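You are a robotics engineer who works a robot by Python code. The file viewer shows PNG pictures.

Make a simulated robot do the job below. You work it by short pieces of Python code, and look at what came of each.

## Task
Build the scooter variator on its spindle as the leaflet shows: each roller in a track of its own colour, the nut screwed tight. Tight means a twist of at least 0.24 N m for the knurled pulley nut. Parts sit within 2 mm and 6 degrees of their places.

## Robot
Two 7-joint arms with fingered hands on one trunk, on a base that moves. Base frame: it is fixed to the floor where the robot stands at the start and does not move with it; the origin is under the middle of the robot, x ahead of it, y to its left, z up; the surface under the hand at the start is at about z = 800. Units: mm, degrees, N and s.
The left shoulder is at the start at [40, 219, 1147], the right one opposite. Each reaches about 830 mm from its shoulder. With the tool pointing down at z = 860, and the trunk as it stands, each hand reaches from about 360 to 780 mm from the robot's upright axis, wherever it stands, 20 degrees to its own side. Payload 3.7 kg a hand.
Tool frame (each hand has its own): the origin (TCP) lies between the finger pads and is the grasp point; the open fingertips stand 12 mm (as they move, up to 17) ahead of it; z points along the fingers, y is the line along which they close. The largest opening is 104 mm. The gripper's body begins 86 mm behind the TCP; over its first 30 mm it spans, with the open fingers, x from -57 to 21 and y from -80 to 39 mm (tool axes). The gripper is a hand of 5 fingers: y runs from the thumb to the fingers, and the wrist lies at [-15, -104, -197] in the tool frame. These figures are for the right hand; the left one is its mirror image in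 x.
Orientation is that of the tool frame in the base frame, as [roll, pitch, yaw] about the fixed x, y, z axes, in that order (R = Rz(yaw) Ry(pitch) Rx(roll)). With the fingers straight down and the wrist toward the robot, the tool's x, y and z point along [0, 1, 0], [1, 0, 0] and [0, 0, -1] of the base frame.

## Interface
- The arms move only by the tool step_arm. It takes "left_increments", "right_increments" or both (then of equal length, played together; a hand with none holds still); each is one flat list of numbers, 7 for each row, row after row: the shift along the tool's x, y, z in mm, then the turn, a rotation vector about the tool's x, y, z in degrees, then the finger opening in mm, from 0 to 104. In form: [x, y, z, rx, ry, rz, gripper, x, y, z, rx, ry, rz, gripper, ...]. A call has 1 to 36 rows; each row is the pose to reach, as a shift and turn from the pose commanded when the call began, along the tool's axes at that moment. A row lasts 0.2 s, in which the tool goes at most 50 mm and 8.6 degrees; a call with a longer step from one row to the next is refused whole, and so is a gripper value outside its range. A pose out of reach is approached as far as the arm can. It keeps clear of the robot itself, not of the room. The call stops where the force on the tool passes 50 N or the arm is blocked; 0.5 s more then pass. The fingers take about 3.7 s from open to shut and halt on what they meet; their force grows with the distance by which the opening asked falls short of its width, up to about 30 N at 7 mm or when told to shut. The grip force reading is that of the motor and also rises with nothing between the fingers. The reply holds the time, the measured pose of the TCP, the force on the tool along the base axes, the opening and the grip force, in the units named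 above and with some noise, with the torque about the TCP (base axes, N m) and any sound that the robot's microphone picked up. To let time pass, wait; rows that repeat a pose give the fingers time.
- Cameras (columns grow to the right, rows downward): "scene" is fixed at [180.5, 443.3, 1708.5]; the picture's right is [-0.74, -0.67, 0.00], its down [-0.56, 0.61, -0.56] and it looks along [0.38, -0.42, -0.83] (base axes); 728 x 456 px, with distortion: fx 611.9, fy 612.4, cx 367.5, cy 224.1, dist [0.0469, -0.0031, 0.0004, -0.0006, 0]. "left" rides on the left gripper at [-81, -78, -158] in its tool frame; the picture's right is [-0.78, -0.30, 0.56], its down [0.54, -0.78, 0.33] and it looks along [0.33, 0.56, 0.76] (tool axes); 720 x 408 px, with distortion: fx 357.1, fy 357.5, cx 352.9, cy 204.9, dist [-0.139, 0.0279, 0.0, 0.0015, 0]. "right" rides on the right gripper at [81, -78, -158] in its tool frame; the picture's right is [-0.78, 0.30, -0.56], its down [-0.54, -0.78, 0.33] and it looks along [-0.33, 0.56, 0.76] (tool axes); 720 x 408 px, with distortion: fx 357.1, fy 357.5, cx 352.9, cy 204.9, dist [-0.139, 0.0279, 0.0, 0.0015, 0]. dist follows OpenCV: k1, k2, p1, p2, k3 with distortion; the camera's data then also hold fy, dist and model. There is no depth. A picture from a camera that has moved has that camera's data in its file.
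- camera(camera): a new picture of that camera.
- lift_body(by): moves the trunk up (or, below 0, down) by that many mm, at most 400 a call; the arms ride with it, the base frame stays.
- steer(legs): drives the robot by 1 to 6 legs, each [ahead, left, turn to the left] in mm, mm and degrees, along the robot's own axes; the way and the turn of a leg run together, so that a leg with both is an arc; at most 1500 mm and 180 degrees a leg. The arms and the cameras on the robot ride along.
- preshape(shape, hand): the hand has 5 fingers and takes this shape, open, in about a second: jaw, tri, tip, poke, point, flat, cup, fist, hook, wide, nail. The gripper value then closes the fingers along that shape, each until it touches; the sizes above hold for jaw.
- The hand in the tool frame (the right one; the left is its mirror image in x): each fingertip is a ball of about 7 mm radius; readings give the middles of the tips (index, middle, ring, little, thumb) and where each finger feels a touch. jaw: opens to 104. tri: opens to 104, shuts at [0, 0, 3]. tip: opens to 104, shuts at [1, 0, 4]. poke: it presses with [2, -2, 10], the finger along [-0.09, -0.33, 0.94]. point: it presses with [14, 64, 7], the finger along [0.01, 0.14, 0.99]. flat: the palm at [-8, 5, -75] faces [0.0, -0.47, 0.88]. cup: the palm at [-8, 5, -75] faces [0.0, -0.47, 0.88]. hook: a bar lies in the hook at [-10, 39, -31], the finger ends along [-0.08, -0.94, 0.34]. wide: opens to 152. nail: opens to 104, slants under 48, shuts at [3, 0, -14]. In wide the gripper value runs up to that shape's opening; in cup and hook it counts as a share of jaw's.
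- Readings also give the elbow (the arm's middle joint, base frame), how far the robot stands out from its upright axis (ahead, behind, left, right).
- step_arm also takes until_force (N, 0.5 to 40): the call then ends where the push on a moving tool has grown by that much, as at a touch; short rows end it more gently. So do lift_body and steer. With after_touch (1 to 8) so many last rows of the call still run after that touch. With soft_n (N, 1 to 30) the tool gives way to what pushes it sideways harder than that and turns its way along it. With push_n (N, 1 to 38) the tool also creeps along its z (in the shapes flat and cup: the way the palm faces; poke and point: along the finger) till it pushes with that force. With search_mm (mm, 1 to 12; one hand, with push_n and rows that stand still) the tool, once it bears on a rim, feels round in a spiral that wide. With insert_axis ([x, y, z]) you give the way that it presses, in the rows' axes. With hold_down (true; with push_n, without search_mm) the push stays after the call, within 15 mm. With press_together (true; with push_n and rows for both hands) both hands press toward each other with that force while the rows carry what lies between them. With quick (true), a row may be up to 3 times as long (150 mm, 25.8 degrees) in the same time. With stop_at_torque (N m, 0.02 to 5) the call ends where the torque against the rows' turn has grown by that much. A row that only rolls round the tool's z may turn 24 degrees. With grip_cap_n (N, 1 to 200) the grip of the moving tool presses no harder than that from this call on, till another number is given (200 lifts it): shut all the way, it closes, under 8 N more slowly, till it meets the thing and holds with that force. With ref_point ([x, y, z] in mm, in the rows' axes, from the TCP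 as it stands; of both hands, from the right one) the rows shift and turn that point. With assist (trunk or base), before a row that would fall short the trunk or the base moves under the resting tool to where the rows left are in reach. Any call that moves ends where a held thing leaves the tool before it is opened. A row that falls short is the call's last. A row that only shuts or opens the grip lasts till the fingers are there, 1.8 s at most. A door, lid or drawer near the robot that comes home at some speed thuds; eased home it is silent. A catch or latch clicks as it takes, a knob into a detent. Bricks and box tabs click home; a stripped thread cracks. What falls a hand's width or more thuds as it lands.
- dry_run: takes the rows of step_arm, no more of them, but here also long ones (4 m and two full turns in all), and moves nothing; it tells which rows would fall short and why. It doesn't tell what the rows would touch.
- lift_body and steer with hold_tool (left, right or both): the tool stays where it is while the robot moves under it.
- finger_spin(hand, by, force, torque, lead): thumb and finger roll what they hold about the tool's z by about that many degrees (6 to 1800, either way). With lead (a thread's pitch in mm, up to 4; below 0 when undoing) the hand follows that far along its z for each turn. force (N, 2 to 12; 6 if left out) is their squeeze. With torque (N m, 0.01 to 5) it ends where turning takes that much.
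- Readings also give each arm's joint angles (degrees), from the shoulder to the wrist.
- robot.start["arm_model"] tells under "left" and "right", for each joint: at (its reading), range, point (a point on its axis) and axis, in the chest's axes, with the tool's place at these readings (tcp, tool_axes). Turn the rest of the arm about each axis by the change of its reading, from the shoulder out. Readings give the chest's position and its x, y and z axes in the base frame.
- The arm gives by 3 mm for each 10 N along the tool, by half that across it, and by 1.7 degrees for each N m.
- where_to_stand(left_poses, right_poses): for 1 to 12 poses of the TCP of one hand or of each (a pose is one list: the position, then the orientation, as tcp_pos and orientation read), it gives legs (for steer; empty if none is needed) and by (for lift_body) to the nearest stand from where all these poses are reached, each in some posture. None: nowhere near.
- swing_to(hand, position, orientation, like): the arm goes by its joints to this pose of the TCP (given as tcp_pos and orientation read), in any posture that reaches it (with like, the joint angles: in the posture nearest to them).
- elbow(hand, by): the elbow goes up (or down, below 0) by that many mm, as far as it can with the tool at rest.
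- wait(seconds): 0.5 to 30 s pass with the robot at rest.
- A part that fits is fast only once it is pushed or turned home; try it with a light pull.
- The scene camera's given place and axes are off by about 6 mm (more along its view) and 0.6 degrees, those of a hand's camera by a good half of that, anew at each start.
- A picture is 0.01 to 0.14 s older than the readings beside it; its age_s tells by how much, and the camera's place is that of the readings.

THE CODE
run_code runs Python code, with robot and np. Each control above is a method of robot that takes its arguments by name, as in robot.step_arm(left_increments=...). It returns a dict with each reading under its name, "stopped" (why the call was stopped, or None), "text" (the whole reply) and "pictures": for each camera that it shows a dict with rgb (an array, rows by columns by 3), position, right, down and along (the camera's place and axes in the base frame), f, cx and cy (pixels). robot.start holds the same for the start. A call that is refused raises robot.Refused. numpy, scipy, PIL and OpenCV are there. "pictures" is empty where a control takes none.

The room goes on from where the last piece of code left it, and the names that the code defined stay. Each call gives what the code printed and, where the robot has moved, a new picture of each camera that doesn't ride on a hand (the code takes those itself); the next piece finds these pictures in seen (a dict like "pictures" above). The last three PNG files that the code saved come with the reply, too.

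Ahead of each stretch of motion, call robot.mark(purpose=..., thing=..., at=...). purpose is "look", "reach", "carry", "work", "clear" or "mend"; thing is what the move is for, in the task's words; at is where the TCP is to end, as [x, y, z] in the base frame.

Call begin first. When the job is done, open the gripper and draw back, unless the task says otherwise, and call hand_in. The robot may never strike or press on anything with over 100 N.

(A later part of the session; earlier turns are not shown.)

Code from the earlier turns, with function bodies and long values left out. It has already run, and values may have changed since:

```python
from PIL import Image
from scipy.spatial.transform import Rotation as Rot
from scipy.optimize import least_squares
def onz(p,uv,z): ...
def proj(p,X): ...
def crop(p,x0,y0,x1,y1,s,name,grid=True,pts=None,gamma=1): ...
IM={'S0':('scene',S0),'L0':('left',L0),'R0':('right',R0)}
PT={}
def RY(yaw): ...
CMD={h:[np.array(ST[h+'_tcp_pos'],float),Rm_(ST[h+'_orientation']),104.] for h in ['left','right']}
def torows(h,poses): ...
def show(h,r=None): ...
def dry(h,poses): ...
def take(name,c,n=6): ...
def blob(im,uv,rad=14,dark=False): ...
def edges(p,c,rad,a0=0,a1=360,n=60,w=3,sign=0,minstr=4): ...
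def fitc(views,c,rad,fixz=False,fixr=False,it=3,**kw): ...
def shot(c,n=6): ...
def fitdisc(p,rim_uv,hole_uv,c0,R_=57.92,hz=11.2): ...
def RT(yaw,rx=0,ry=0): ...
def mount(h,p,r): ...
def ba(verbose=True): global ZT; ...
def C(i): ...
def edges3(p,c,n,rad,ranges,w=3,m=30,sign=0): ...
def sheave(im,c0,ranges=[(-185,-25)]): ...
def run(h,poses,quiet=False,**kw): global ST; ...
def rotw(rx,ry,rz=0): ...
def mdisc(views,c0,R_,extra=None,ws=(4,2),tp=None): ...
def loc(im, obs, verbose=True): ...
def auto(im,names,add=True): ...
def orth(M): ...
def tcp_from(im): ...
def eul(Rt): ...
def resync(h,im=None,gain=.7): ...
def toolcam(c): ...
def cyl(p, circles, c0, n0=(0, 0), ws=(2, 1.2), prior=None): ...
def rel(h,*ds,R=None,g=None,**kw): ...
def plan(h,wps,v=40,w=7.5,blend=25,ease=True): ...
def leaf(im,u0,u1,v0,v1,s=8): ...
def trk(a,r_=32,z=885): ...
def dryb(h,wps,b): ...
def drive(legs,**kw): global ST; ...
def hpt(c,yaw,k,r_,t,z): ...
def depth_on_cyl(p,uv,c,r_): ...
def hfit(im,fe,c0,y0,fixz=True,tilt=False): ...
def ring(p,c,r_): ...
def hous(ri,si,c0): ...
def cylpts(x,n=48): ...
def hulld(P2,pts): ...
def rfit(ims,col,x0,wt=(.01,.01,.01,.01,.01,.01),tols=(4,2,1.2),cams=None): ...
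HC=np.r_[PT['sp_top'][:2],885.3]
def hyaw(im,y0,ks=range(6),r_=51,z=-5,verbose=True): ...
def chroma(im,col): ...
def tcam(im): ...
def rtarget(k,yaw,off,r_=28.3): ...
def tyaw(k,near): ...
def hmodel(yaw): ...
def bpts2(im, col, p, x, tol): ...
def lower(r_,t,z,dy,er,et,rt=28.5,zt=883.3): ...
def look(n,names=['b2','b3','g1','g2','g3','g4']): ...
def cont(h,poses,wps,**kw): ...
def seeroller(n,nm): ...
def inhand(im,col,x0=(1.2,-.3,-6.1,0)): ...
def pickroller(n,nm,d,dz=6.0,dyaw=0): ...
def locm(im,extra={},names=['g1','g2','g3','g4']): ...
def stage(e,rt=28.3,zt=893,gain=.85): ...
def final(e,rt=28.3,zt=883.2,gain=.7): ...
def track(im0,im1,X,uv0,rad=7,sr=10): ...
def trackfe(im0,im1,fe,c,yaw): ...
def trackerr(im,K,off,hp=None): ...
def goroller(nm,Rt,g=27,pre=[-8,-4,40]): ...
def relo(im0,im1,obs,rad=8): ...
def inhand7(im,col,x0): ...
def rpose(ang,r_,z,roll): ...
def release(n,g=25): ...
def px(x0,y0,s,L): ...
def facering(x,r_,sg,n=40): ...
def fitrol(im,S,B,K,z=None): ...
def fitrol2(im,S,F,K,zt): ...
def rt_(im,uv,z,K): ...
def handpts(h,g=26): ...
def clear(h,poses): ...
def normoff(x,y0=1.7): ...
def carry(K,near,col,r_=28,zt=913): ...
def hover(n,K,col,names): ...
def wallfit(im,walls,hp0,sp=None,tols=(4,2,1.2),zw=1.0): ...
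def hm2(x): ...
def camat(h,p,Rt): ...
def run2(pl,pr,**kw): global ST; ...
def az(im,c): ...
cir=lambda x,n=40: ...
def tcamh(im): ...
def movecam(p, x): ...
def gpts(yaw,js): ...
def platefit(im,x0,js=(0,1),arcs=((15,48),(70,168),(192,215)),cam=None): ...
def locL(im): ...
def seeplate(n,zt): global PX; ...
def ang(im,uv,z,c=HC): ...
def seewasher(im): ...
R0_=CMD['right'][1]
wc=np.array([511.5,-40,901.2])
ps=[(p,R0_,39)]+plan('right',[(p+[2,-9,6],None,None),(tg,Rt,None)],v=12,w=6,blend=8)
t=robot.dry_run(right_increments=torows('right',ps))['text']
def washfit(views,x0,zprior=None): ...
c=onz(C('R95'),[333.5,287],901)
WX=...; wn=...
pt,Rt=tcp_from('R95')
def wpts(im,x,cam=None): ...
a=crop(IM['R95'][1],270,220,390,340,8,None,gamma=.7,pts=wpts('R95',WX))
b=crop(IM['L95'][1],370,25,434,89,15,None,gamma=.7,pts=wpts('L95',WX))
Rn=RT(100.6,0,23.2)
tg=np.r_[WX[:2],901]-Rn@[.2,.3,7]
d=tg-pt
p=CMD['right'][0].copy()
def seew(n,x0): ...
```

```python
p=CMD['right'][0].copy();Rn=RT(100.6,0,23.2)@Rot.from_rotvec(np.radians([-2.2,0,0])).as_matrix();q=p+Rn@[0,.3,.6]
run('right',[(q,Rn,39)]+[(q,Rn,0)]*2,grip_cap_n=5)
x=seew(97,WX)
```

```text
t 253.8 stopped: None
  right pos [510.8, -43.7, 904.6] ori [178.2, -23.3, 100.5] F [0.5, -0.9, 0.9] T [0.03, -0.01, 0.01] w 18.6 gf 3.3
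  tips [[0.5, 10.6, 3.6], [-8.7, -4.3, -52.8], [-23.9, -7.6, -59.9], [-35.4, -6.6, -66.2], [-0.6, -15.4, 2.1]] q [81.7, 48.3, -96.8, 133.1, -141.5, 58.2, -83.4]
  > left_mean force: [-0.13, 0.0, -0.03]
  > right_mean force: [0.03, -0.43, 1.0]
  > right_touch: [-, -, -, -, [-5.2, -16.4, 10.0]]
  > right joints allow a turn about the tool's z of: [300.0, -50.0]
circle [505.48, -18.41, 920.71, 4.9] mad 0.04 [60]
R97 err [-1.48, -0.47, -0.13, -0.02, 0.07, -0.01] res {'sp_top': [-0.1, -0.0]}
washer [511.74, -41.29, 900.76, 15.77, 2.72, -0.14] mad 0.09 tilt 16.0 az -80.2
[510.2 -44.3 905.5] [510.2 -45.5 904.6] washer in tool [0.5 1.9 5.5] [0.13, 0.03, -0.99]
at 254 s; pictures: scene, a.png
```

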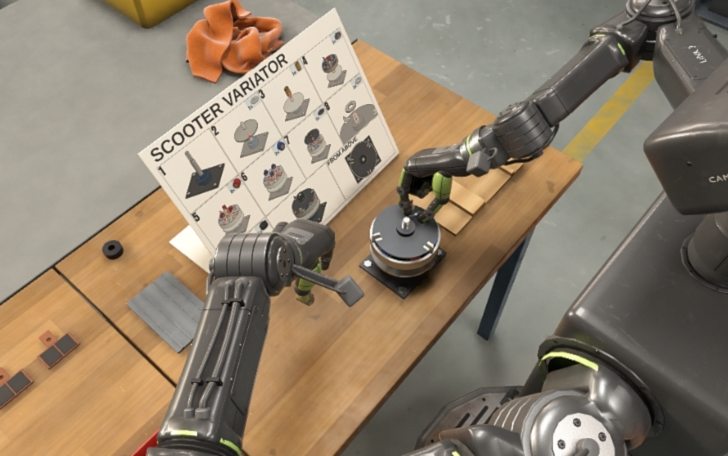

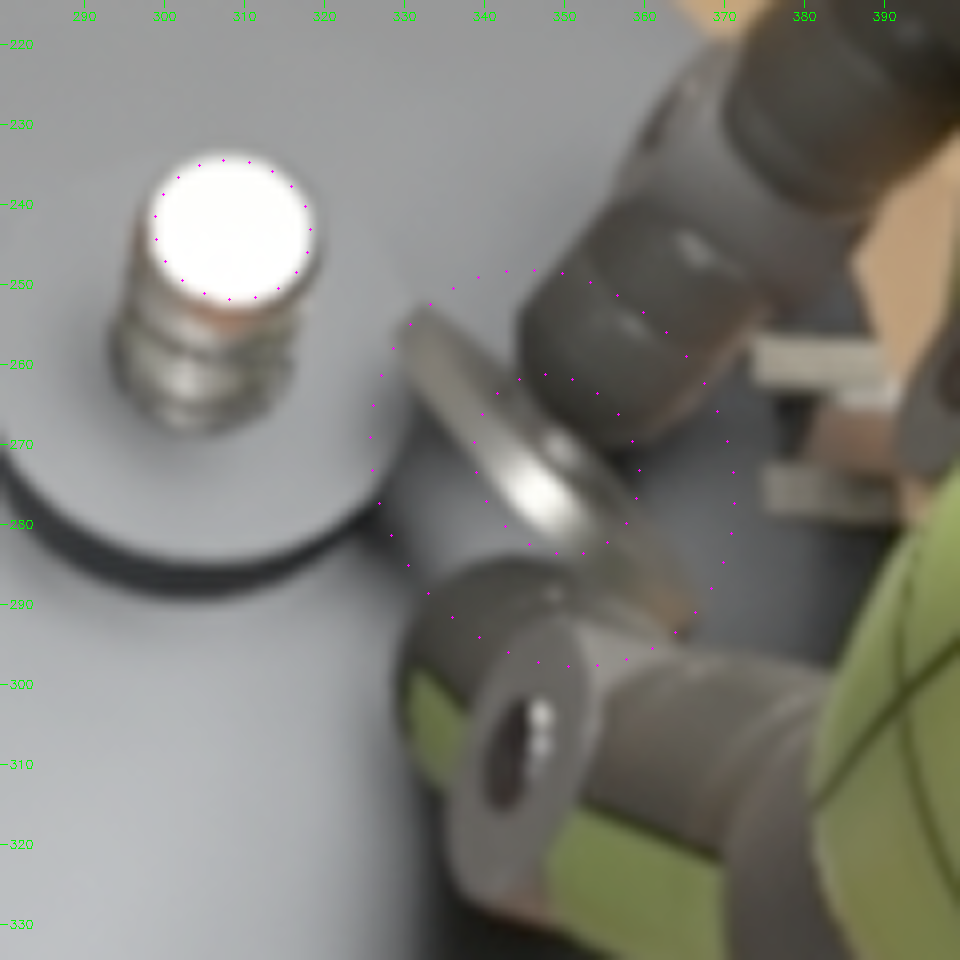

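```python
take('R98','right');take('L98','left');take('S98','scene');locL('L98')
a=crop(IM['S98'][1],385,195,435,245,18,None,gamma=.6);b=crop(IM['L98'][1],370,20,430,80,15,None,gamma=.6);Image.fromarray(np.hstack([a,b])).save('a.png')
crop(IM['R98'][1],315,235,385,305,14,'b.png',gamma=.6)
```

```text
L98 err [-0.3, 1.22, -0.48, 0.12, 0.03, -0.04] res {'q413': [-0.2, 0.2], 'q484': [0.3, -0.2], 'q498': [0.1, 0.1], 'q408': [-0.3, 0.0]}
at 254 s; pictures: a.png, b.png
```

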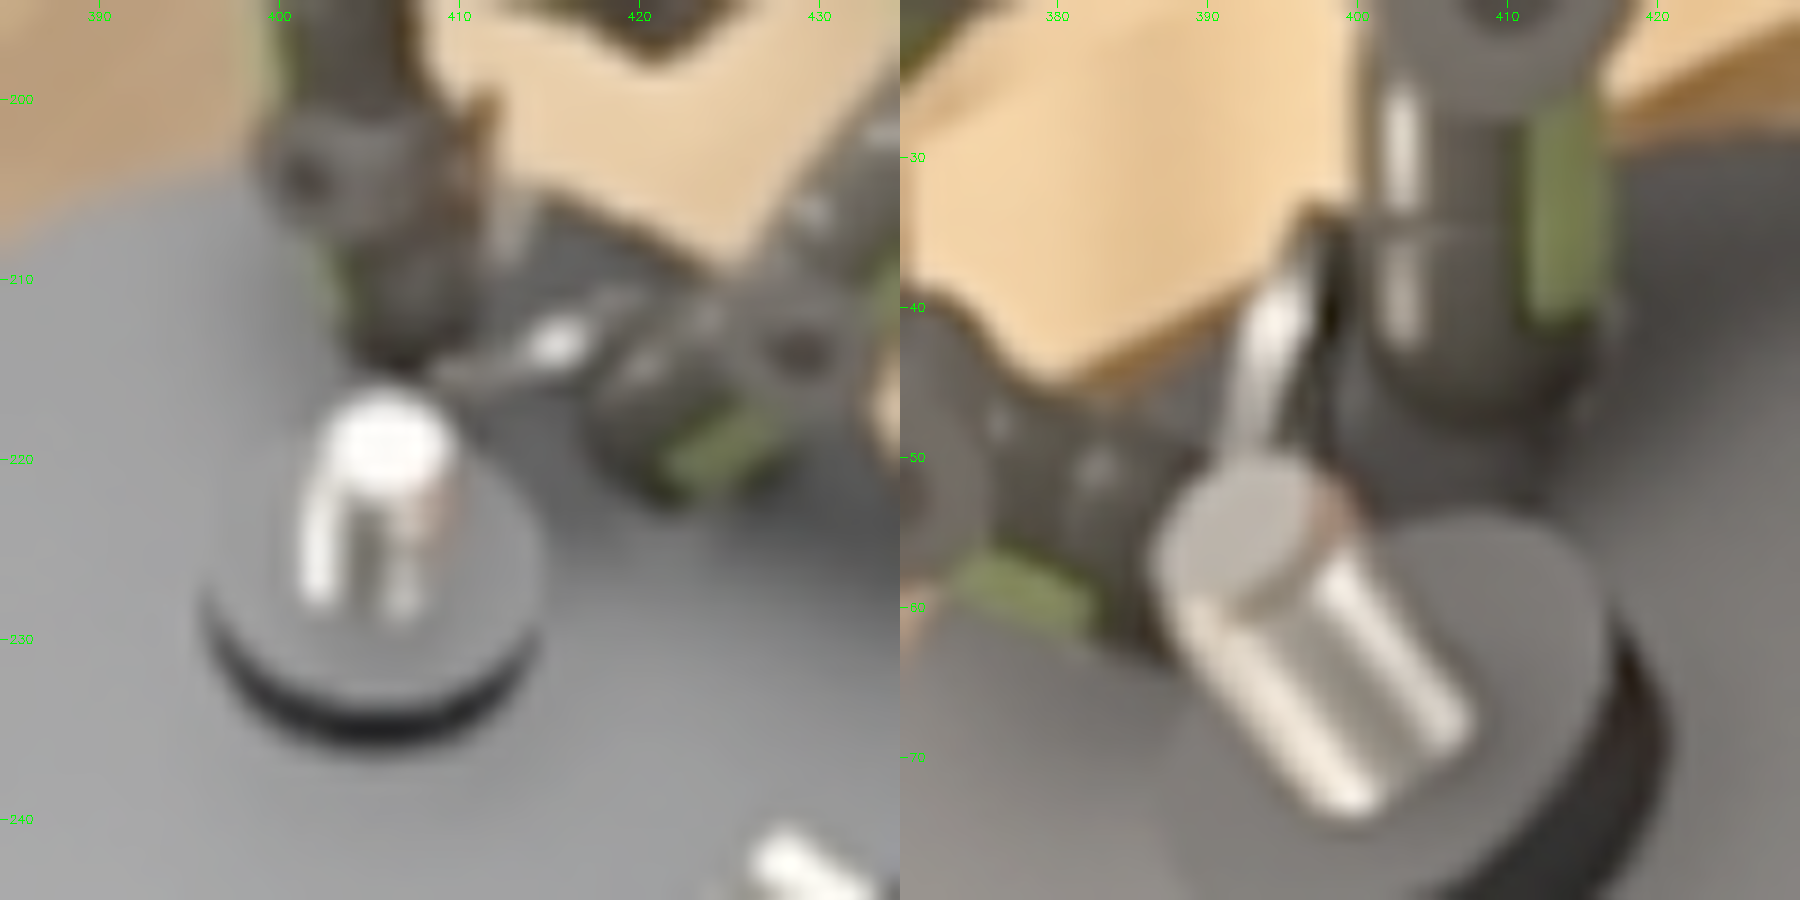

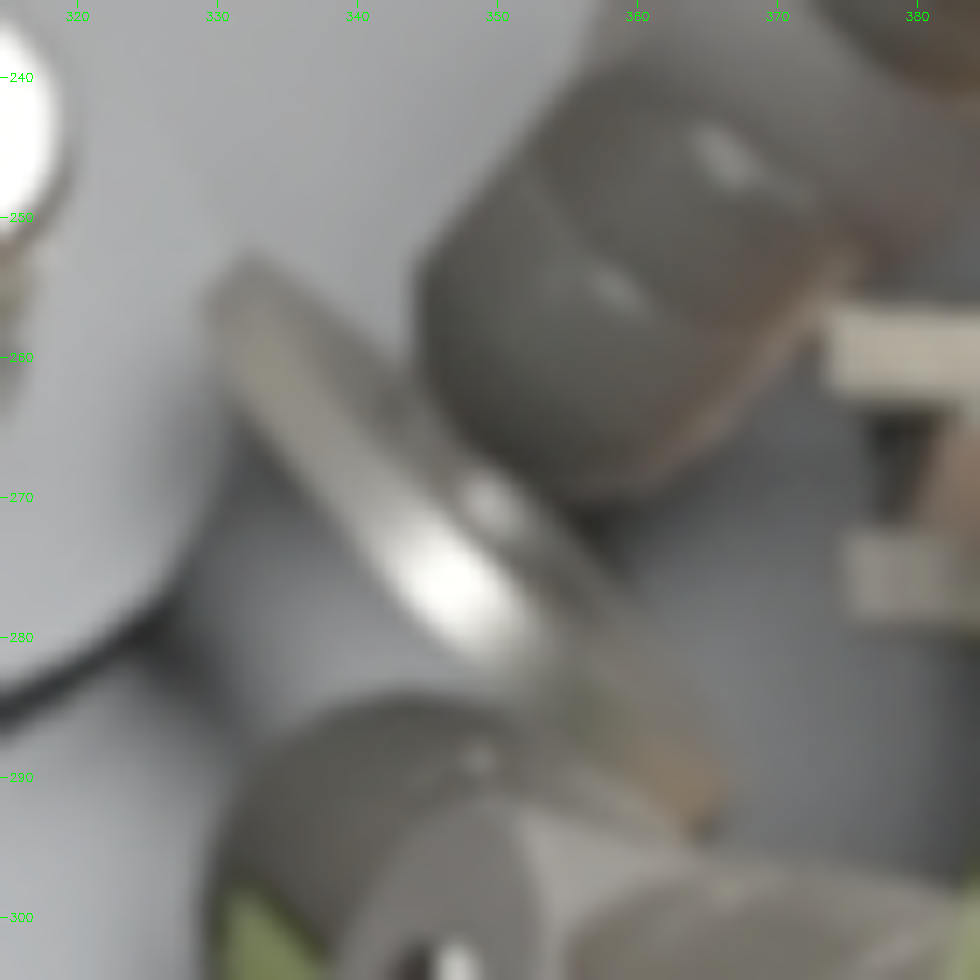

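```python
loc('R98',{'sp_top':blob('R98',[308.3,243],15)})
pt,Rt=tcp_from('R98')
SR=px(315,235,14,[(200,315),(225,270),(255,250),(330,305),(410,370),(625,590),(700,700),(733,790),(700,835),(230,400),(330,520),(420,630),(500,685)])
SL=px(370,20,15,[(410,203),(375,265),(340,330),(322,430),(455,215),(445,330),(432,440)])
SS=px(385,195,18,[(425,372),(640,295)])
def wc3(x):
    n=np.array([np.sin(x[3])*np.cos(x[4]),np.sin(x[3])*np.sin(x[4]),np.cos(x[3])]);e1=np.cross(n,[0,0,1]);e1/=np.linalg.norm(e1);e2=np.cross(n,e1);t=np.linspace(0,6.283,50)
    return np.vstack([x[:3]+s*n+14.1*(np.outer(np.cos(t),e1)+np.outer(np.sin(t),e2)) for s in(-1.15,1.15)]),n
for a0 in (np.radians([50,-20]),np.radians([70,0])):
    so=least_squares(lambda x:np.r_[hulld(proj(C('R98'),wc3(x)[0]),SR),hulld(proj(C('L98'),wc3(x)[0]),SL),hulld(proj(C('S98'),wc3(x)[0]),SS),(wc3(x)[0][:,2].min()-893.2)],np.r_[508,-42,905,a0])
    P,n=wc3(so.x);print(so.x[:3],np.degrees(so.x[3:]),so.fun.std(),'low',P[P[:,2].argmin()],'tool',Rt.T@(so.x[:3]-pt),np.round(Rt.T@n,2).tolist())
```

```text
R98 err [-1.3, -0.52, -0.11, -0.02, 0.06, -0.01] res {'sp_top': [-0.1, -0.0]}
[508.8 -41.  906. ] [ 58.  -20.4] 0.4501978549643894 low [514.8 -43.7 893.4] tool [ 3.5 -0.9  1. ] [-0.19, 0.75, -0.64]
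[508.7 -40.9 905.4] [ 72.7 -16.3] 1.1578070719662308 low [511.5 -42.2 891.6] tool [ 3.4 -1.1  1.6] [-0.28, 0.87, -0.42]
at 254 s; pictures: none, as the robot has not moved
```

```python
p=CMD['right'][0].copy();Rt=CMD['right'][1];q=p+[0,0,.8]
run('right',[(q,Rt,24),(q,Rt,30),(q,Rt,36),(q,Rt,46)])
def views(n):
    take('R%d'%n,'right');take('L%d'%n,'left');take('S%d'%n,'scene');locL('L%d'%n)
    a=crop(IM['S%d'%n][1],385,195,435,245,18,None,gamma=.6);b=crop(IM['L%d'%n][1],370,20,430,80,15,None,gamma=.6);Image.fromarray(np.hstack([a,b])).save('a.png')
    crop(IM['R%d'%n][1],280,215,410,345,7,'b.png',gamma=.7)
views(99)
```

```text
t 256.1 stopped: None
  right pos [510.7, -43.7, 904.6] ori [178.2, -23.3, 100.5] F [0.0, 0.4, 1.1] T [-0.04, 0.04, 0.01] w 45.9 gf 5.2
  tips [[0.5, 28.4, 4.5], [-8.7, -3.3, -48.2], [-25.6, -6.6, -56.7], [-36.3, -8.4, -62.5], [-0.5, -33.1, 2.8]] q [81.7, 48.3, -96.8, 133.1, -141.5, 58.2, -83.4]
  > left_mean force: [-0.08, -0.07, -0.19]
  > right_mean force: [0.06, 0.03, 0.64]
  > right_touch: [-, -, -, -, [-6.1, -34.9, 11.4]]
  > right joints allow a turn about the tool's z of: [300.0, -50.0]
L99 err [-0.35, 1.23, -0.22, 0.12, 0.04, -0.04] res {'q413': [-0.1, 0.1], 'q484': [0.0, 0.1], 'q498': [0.2, 0.0], 'q408': [-0.2, 0.0]}
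at 256 s; pictures: scene, a.png, b.png
```

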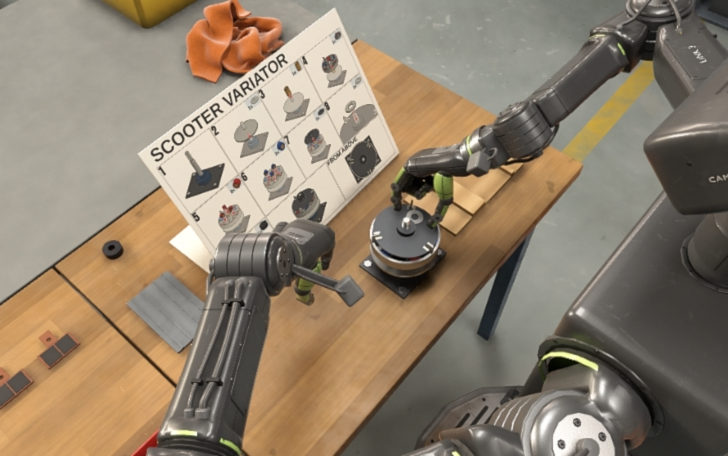

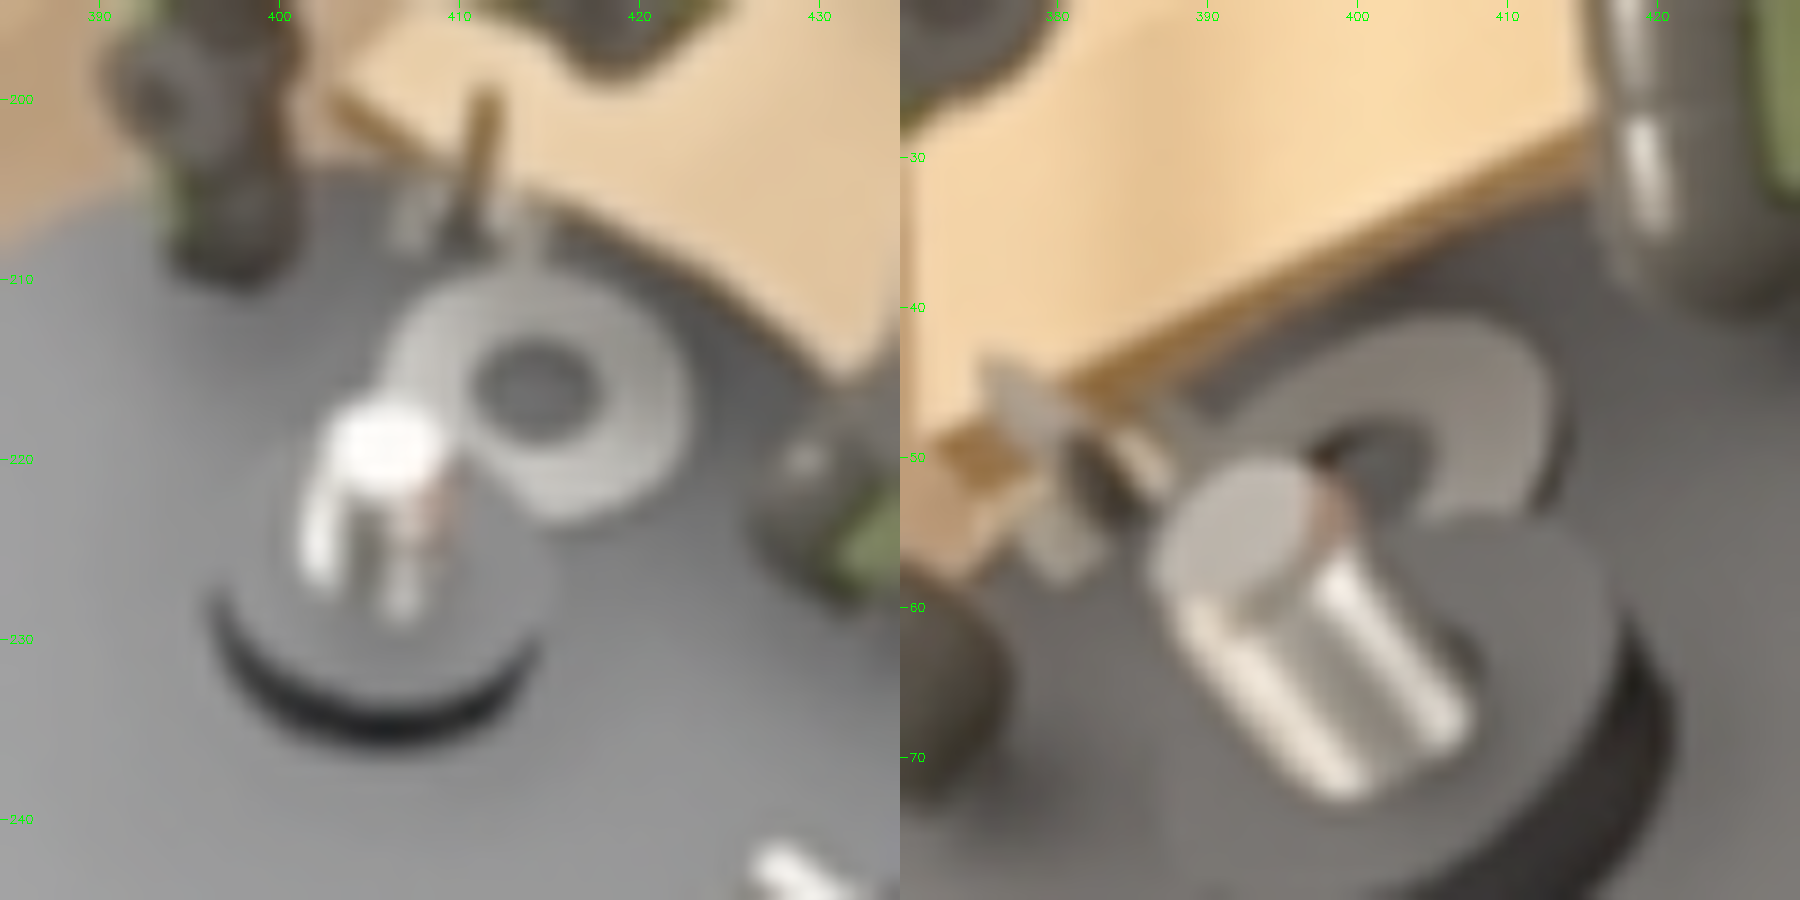

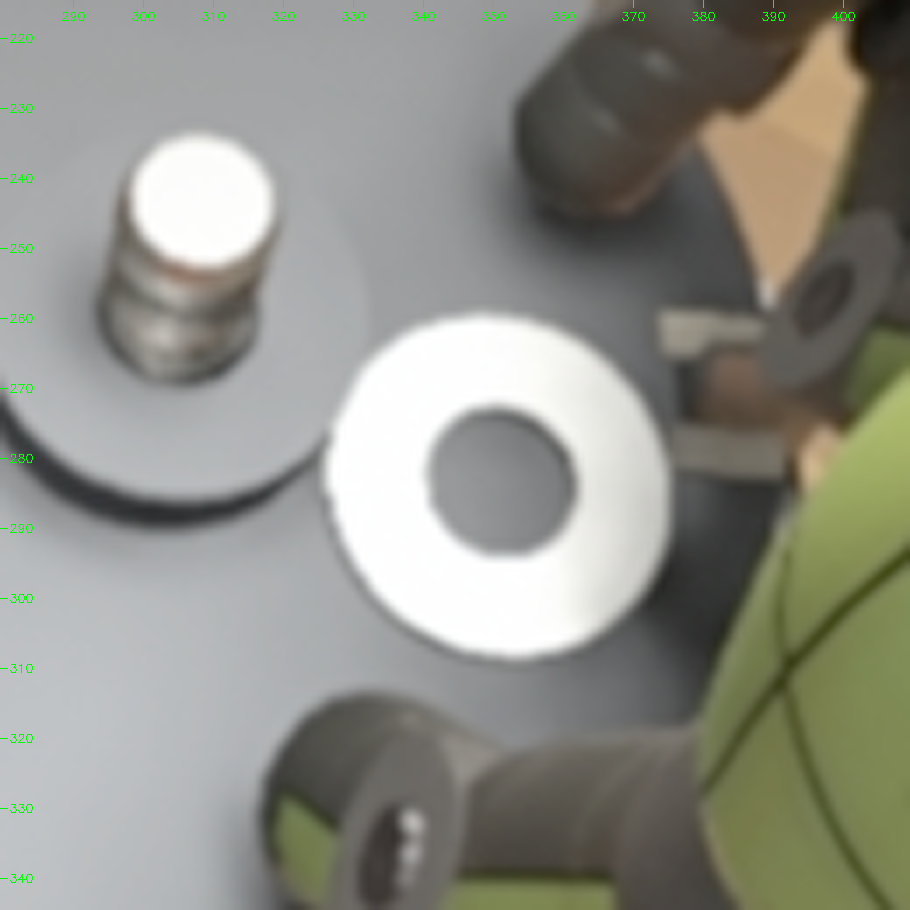

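```python
loc('R99',{'sp_top':blob('R99',[308.3,243],15)});c=onz(C('R99'),[351.2,283.3],895.5)
WX,wn=washfit([(C('R99'),[(14.1,-180,180,-1),(6.4,0,360,1)],1),(C('S99'),[(14.1,170,400,-1),(6.4,0,360,1)],.3)],np.r_[c,0,0,0],895.5)
p=CMD['right'][0].copy();Rn=RY(103);tg=np.r_[WX[:2],922]-Rn@[1.3,.5,0]
run('right',plan('right',[(p+[0,0,9],None,None),(tg,Rn,None)],v=10,w=7,blend=6),quiet=True)
ST=robot.preshape(shape='nail',hand='right');show('right')
```

```text
R99 err [-1.27, -0.54, -0.1, -0.03, 0.06, -0.01] res {'sp_top': [-0.1, -0.0]}
washer [509.41, -45.35, 895.08, 3.8, -0.7, 0.08] mad 0.03 tilt 3.9 az -100.5
t 257.6 stopped: None
  right pos [510.6, -44.3, 908.8] ori [178.1, -23.2, 100.6] F [-0.2, -0.1, 0.5] T [-0.01, -0.03, -0.03] w 95.5 gf 0.1
  tips [[0.8, 56.6, 2.9], [-9.3, -3.5, -47.5], [-24.6, -7.6, -54.9], [-36.7, -8.1, -61.5], [0.4, -55.9, 2.6]] q [82.2, 48.4, -96.5, 133.3, -140.8, 58.5, -83.5]
at 258 s; pictures: scene
```

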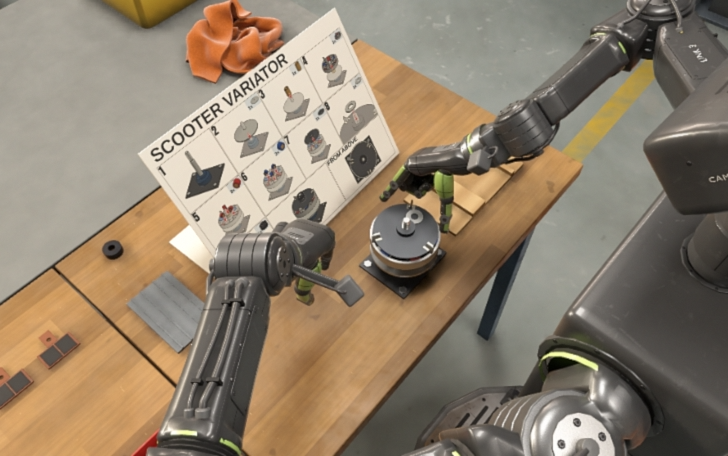

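```python
print(CMD['right'][0],eul(CMD['right'][1]),ST['stopped']);CMD['right'][2]=38
p=CMD['right'][0].copy();tg[2]=920
ps=plan('right',[(tg,Rn,38)],v=6,w=5)
run('right',ps+[ps[-1]]*6)
views(100)
```

```text
[510.5 -44.3 908.7] [178.1 -23.2 100.6] None
t 260.6 stopped: None
  right pos [507.7, -46.5, 921.1] ori [180.0, 0.1, 103.0] F [-0.2, 0.4, 0.6] T [-0.02, -0.02, -0.01] w 36.9 gf 0.0
  tips [[2.8, 25.7, -13.2], [-9.3, -3.5, -47.5], [-24.6, -7.6, -54.9], [-36.7, -8.1, -61.5], [1.9, -27.3, -15.7]] q [92.7, 32.9, -99.0, 131.0, -130.7, 81.3, -89.6]
  > left_mean force: [-0.1, -0.13, 0.06]
  > right_mean force: [-0.09, -0.02, -0.21]
  > right joints allow a turn about the tool's z of: [290.0, -50.0]
L100 err [-0.29, 1.23, -0.45, 0.12, 0.04, -0.04] res {'q413': [-0.2, 0.1], 'q484': [0.2, 0.1], 'q498': [0.3, -0.0], 'q408': [-0.3, 0.0]}
at 261 s; pictures: scene, a.png, b.png
```

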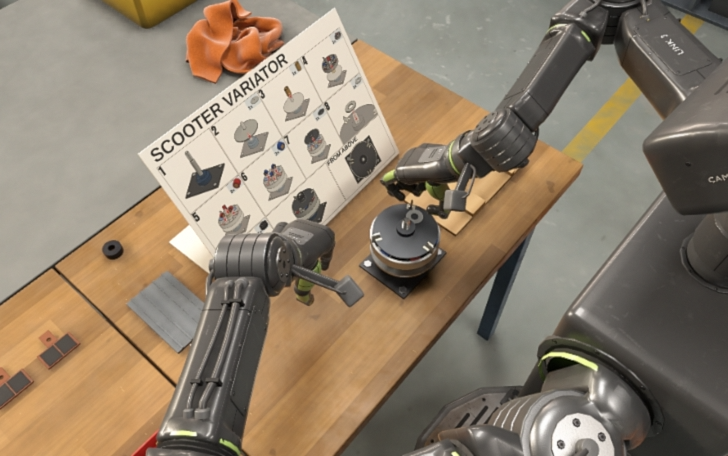

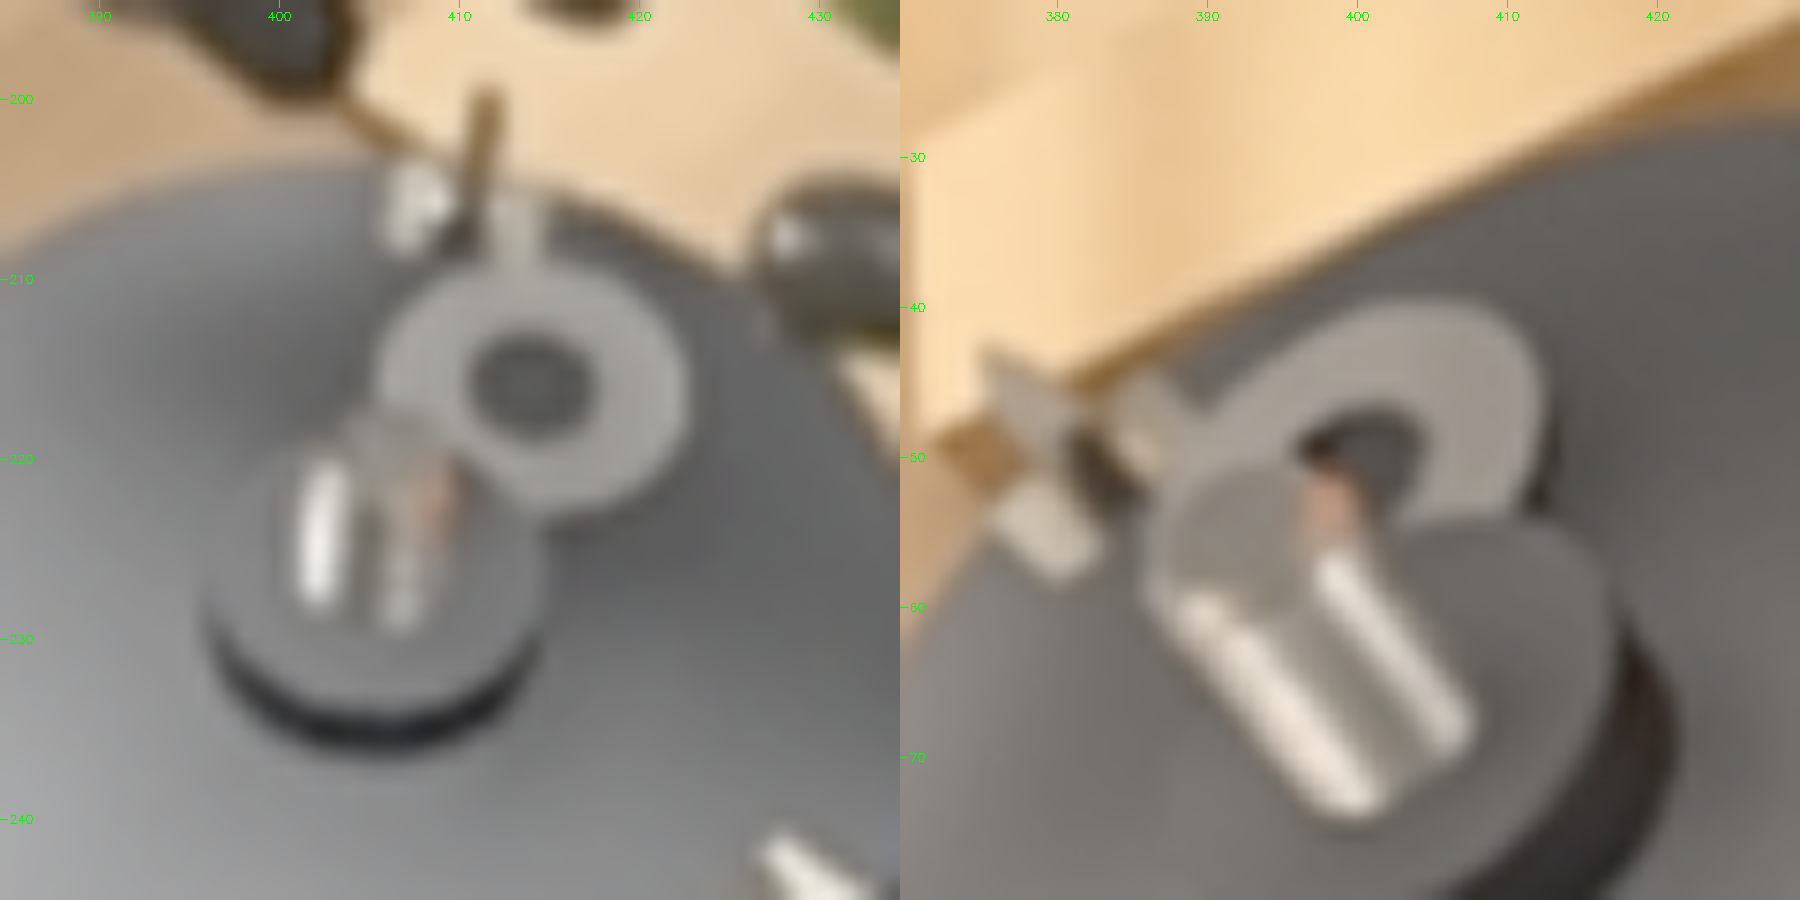

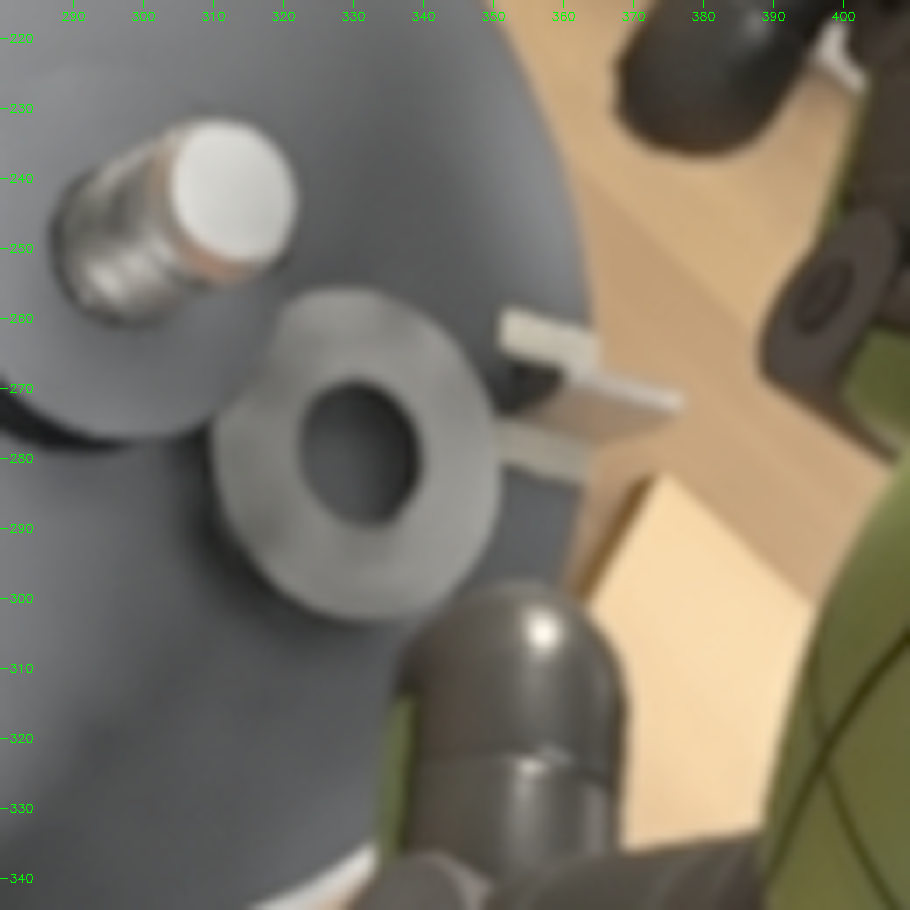

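```python
im='R100';loc(im,{'sp_top':px(280,215,7,[(234,193)])[0]});c=onz(C(im),px(280,215,7,[(360,455)])[0],895.9)
WX,wn=washfit([(C(im),[(14.1,-130,40,-1),(6.4,0,360,1)],1),(C('S100'),[(14.1,170,400,-1),(6.4,0,360,1)],.3)],np.r_[c,0,0,0],895.9)
pt,Rt=tcp_from(im);print(pt,CMD['right'][0],Rt.T@(WX[:3]-pt),Rt.T@(PT['sp_top']-pt))
crop(IM[im][1],260,110,540,408,3,'a.png',gamma=.6);crop(IM['S100'][1],365,150,475,260,9,'b.png',gamma=.6)
```

```text
R100 err [0.24, 0.11, 0.01, 0.01, -0.01, 0.0] res {'sp_top': [0.0, 0.0]}
washer [509.62, -44.92, 895.84, 0.47, -0.21, 0.1] mad 0.03 tilt 0.5 az -114.7
[507.9 -45.4 921.5] [509.2 -46.7 920. ] [ 0.1  1.8 25.7] [28.7  3.7  0.8]
at 261 s; pictures: a.png, b.png
```

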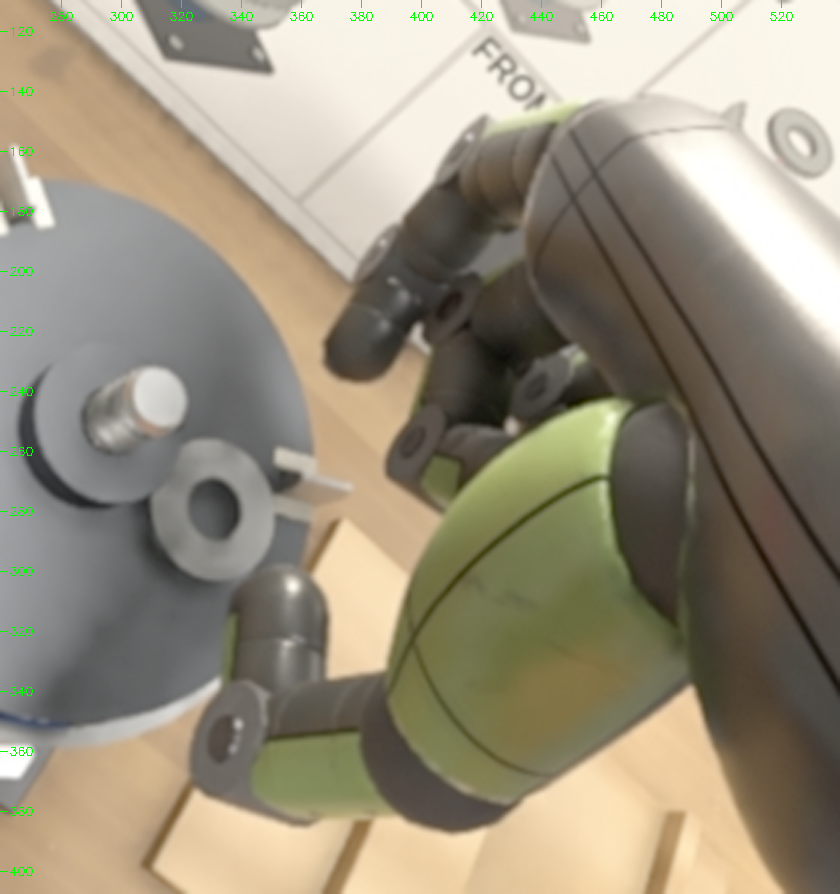

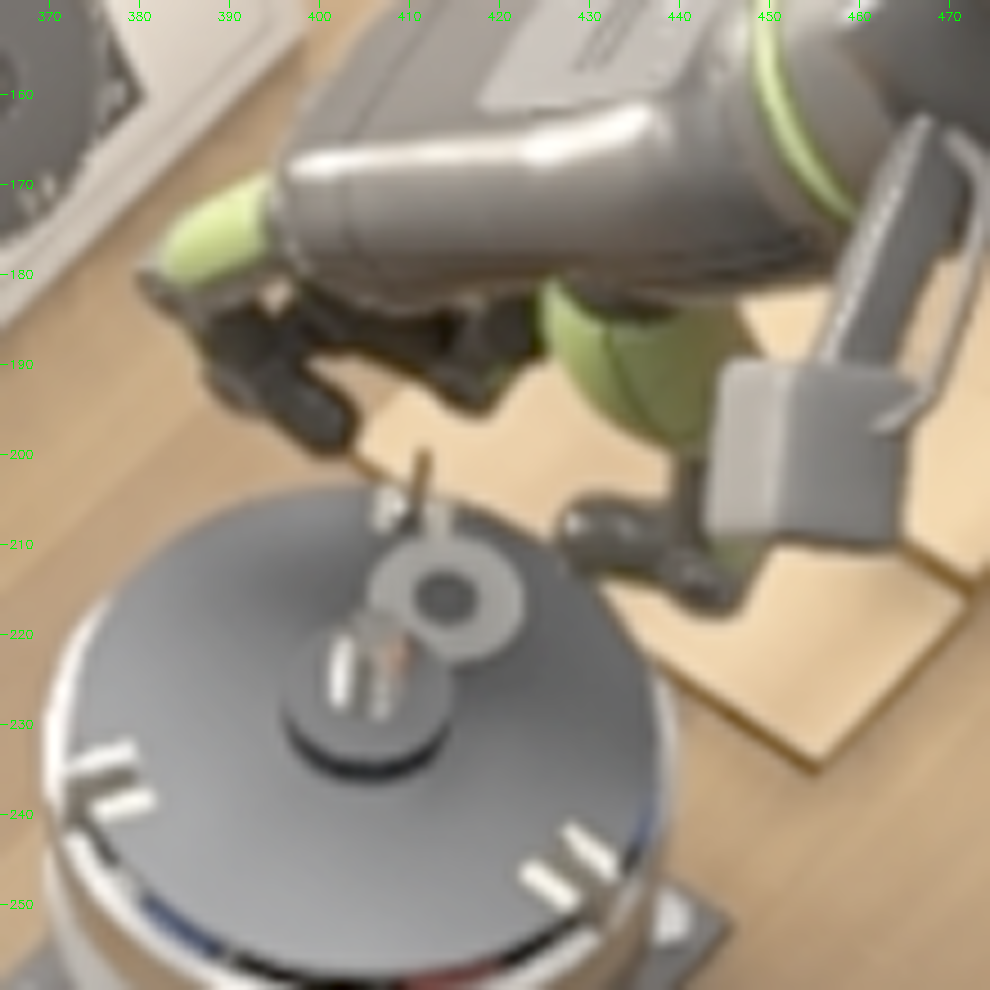

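```python
p=CMD['right'][0].copy();R0_=CMD['right'][1];Rn=R0_@Rot.from_rotvec(np.radians([-1.2,0,0])).as_matrix();d=R0_@[-1.8,.2,0]
run('right',[(p+d+[0,0,-z],Rn,38) for z in(5,10,15,20,24,27,29,30.5,32,33.2,34.4,35.6,36.8)],until_force=1.8)
def seew2(n):
    global WX
    im='R%d'%n;take(im,'right');xs,_=fitc([(C(im),-120,20)],PT['sp_top'],4.9,fixz=True,fixr=True,w=2.5);loc(im,{'sp_top':proj(C(im),xs[:3])})
    x,wn=washfit([(C(im),[(14.1,-130,-30,0),(6.4,0,360,0)],1)],WX,WX[2])
    pt,Rt=tcp_from(im);print(pt,CMD['right'][0],'washer in tool',Rt.T@(x[:3]-pt),np.round(Rt.T@wn,2).tolist());crop(IM[im][1],290,195,430,335,7,'a.png',gamma=.6,pts=np.r_[wpts(im,x),proj(C(im),cir([505,-16.6,920.7,4.9],20))])
    take('L%d'%n,'left');crop(IM['L%d'%n][1],345,5,455,95,10,'b.png',gamma=.6);return x
x=seew2(101)
```

```text
t 263.8 stopped: stopped in row 13 (right hand): the force on the tool changed by as much as was asked; the commanded pose now lies on the row's line, as far along as the tool got
  right pos [508.9, -47.1, 884.9] ori [179.0, 0.0, 103.0] F [0.0, -0.2, 0.8] T [0.01, 0.03, 0.0] w 39.2 gf 0.0
  tips [[2.0, 25.9, -13.7], [-9.3, -3.5, -47.5], [-24.6, -7.6, -54.9], [-36.7, -8.1, -61.5], [0.9, -26.7, -15.4]] q [88.2, 33.0, -102.7, 130.6, -138.9, 79.9, -87.6]
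  > right_touch: [[4.5, 23.2, -7.1], -, -, -, [1.2, -26.5, -6.9]]
  > right joints allow a turn about the tool's z of: [290.0, -60.0]
  > stopped in row 13 (right hand): the force on the tool changed by as much as was asked; the commanded pose now lies on the row's line, as far along as the tool got
circle [505.93, -16.34, 920.71, 4.9] mad 0.06 [60]
R101 err [-0.2, 0.68, -0.03, 0.03, 0.01, 0.0] res {'sp_top': [-0.0, 0.0]}
washer [510.03, -45.31, 893.6, 2.56, -0.69, 0.14] mad 0.04 tilt 2.6 az -105.1
[508.4 -47.2 886. ] [509.8 -48.4 884.7] washer in tool [ 1.4  2.2 -7.5] [-0.04, -0.0, -1.0]
at 264 s; pictures: scene, a.png, b.png
```

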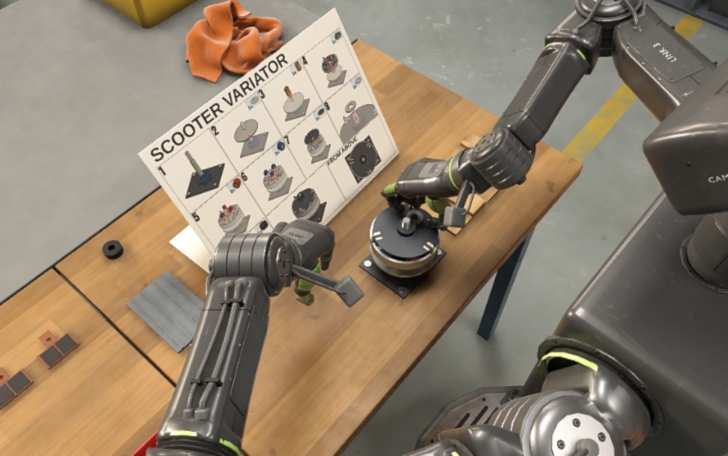

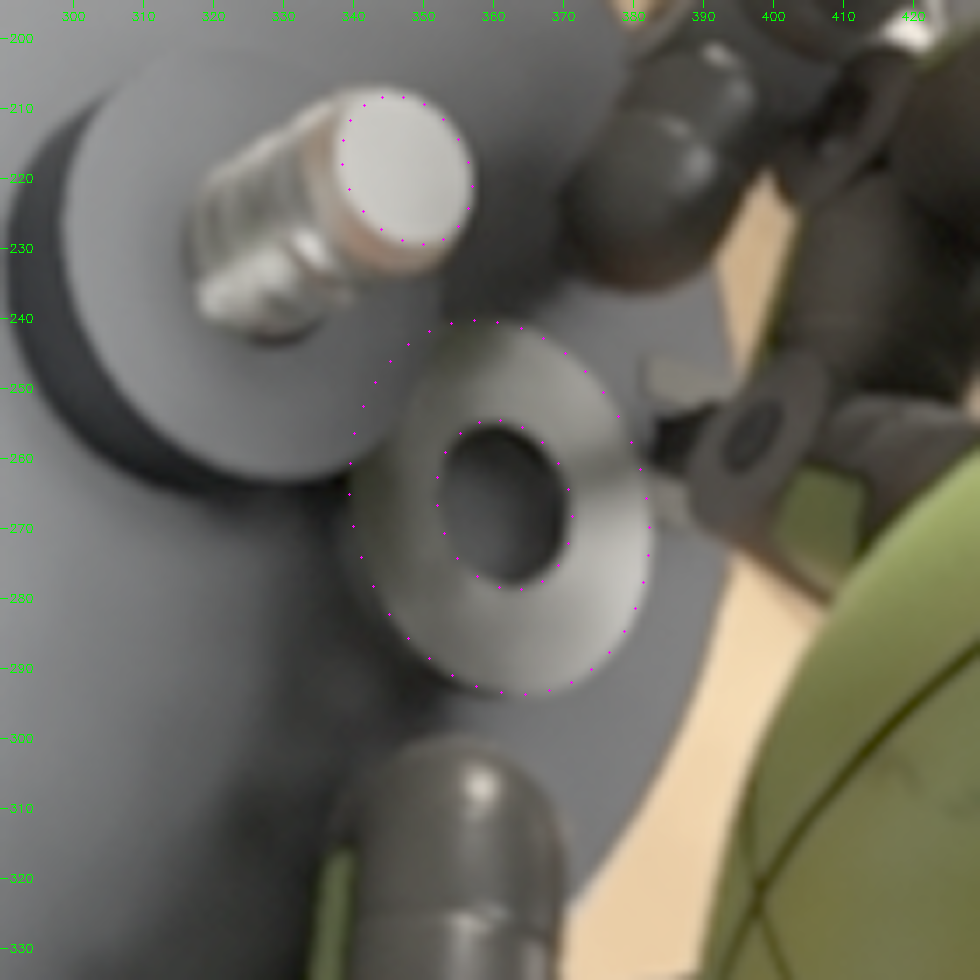

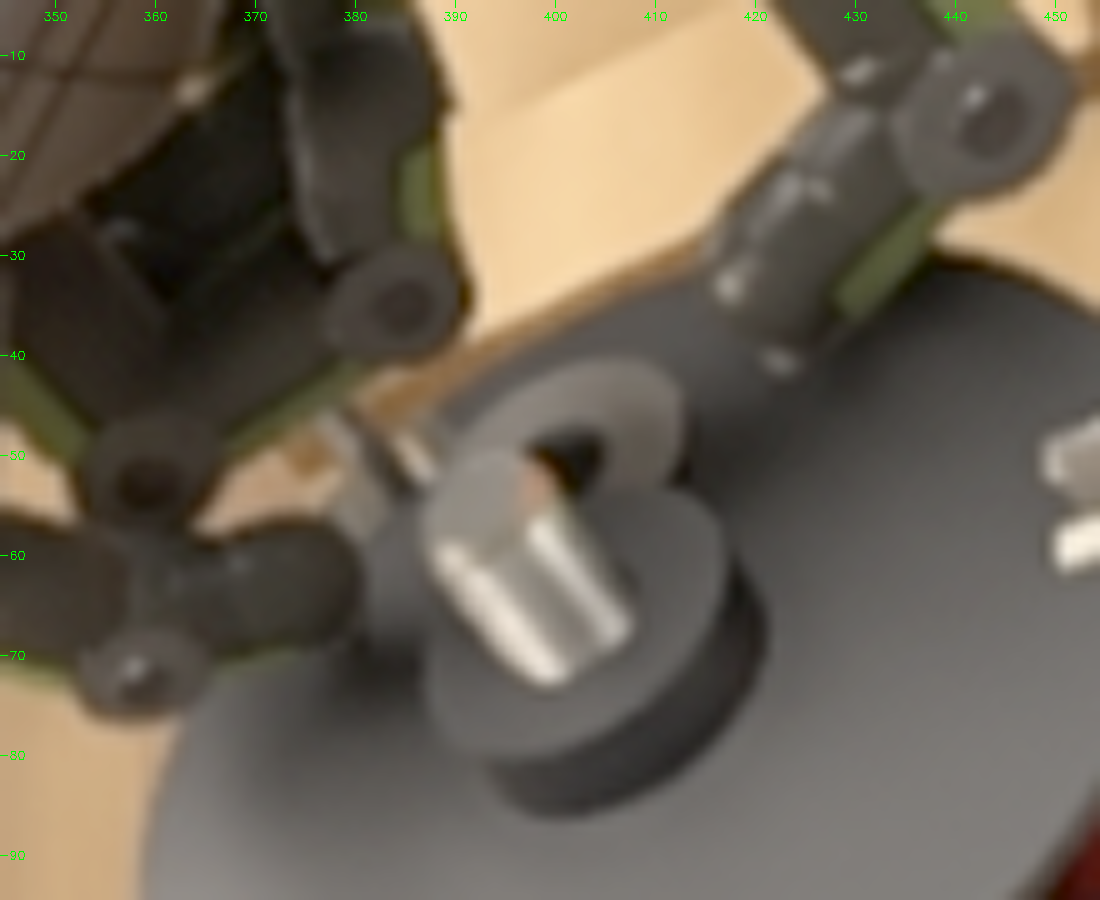

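```python
p=CMD['right'][0].copy();Rt=CMD['right'][1]
run('right',[(p,Rt,38)]*2+[(p,Rt,0)]*5,push_n=3,grip_cap_n=5)
WX=x;x=seew2(102)
```

```text
t 266.2 stopped: None
  right pos [509.6, -47.0, 883.2] ori [178.9, 0.0, 103.1] F [-0.1, -0.1, 2.9] T [0.0, 0.0, -0.02] w 23.6 gf 5.2
  tips [[3.4, 18.8, -15.6], [-8.8, -3.2, -56.4], [-25.0, -5.2, -64.6], [-38.0, -6.2, -69.2], [3.5, -19.3, -15.4]] q [87.9, 33.0, -102.9, 130.5, -139.3, 79.8, -87.6]
  > left_mean force: [0.14, 0.22, 0.1]
  > right_mean force: [0.13, -0.26, 2.43]
  > right_touch: [[1.8, 14.6, -8.9], -, -, -, [0.1, -13.7, -7.8]]
  > right joints allow a turn about the tool's z of: [290.0, -60.0]
circle [504.99, -17.02, 920.71, 4.9] mad 0.03 [60]
R102 err [-0.24, -0.26, 0.01, -0.01, 0.01, -0.0] res {'sp_top': [-0.0, -0.0]}
washer [508.7, -44.5, 893.59, 6.19, 1.73, 0.12] mad 0.03 tilt 6.4 az -74.4
[508.3 -47.4 884.6] [509.8 -48.4 882.3] washer in tool [ 2.7  1.2 -9. ] [-0.11, 0.02, -0.99]
at 266 s; pictures: scene, a.png, b.png
```

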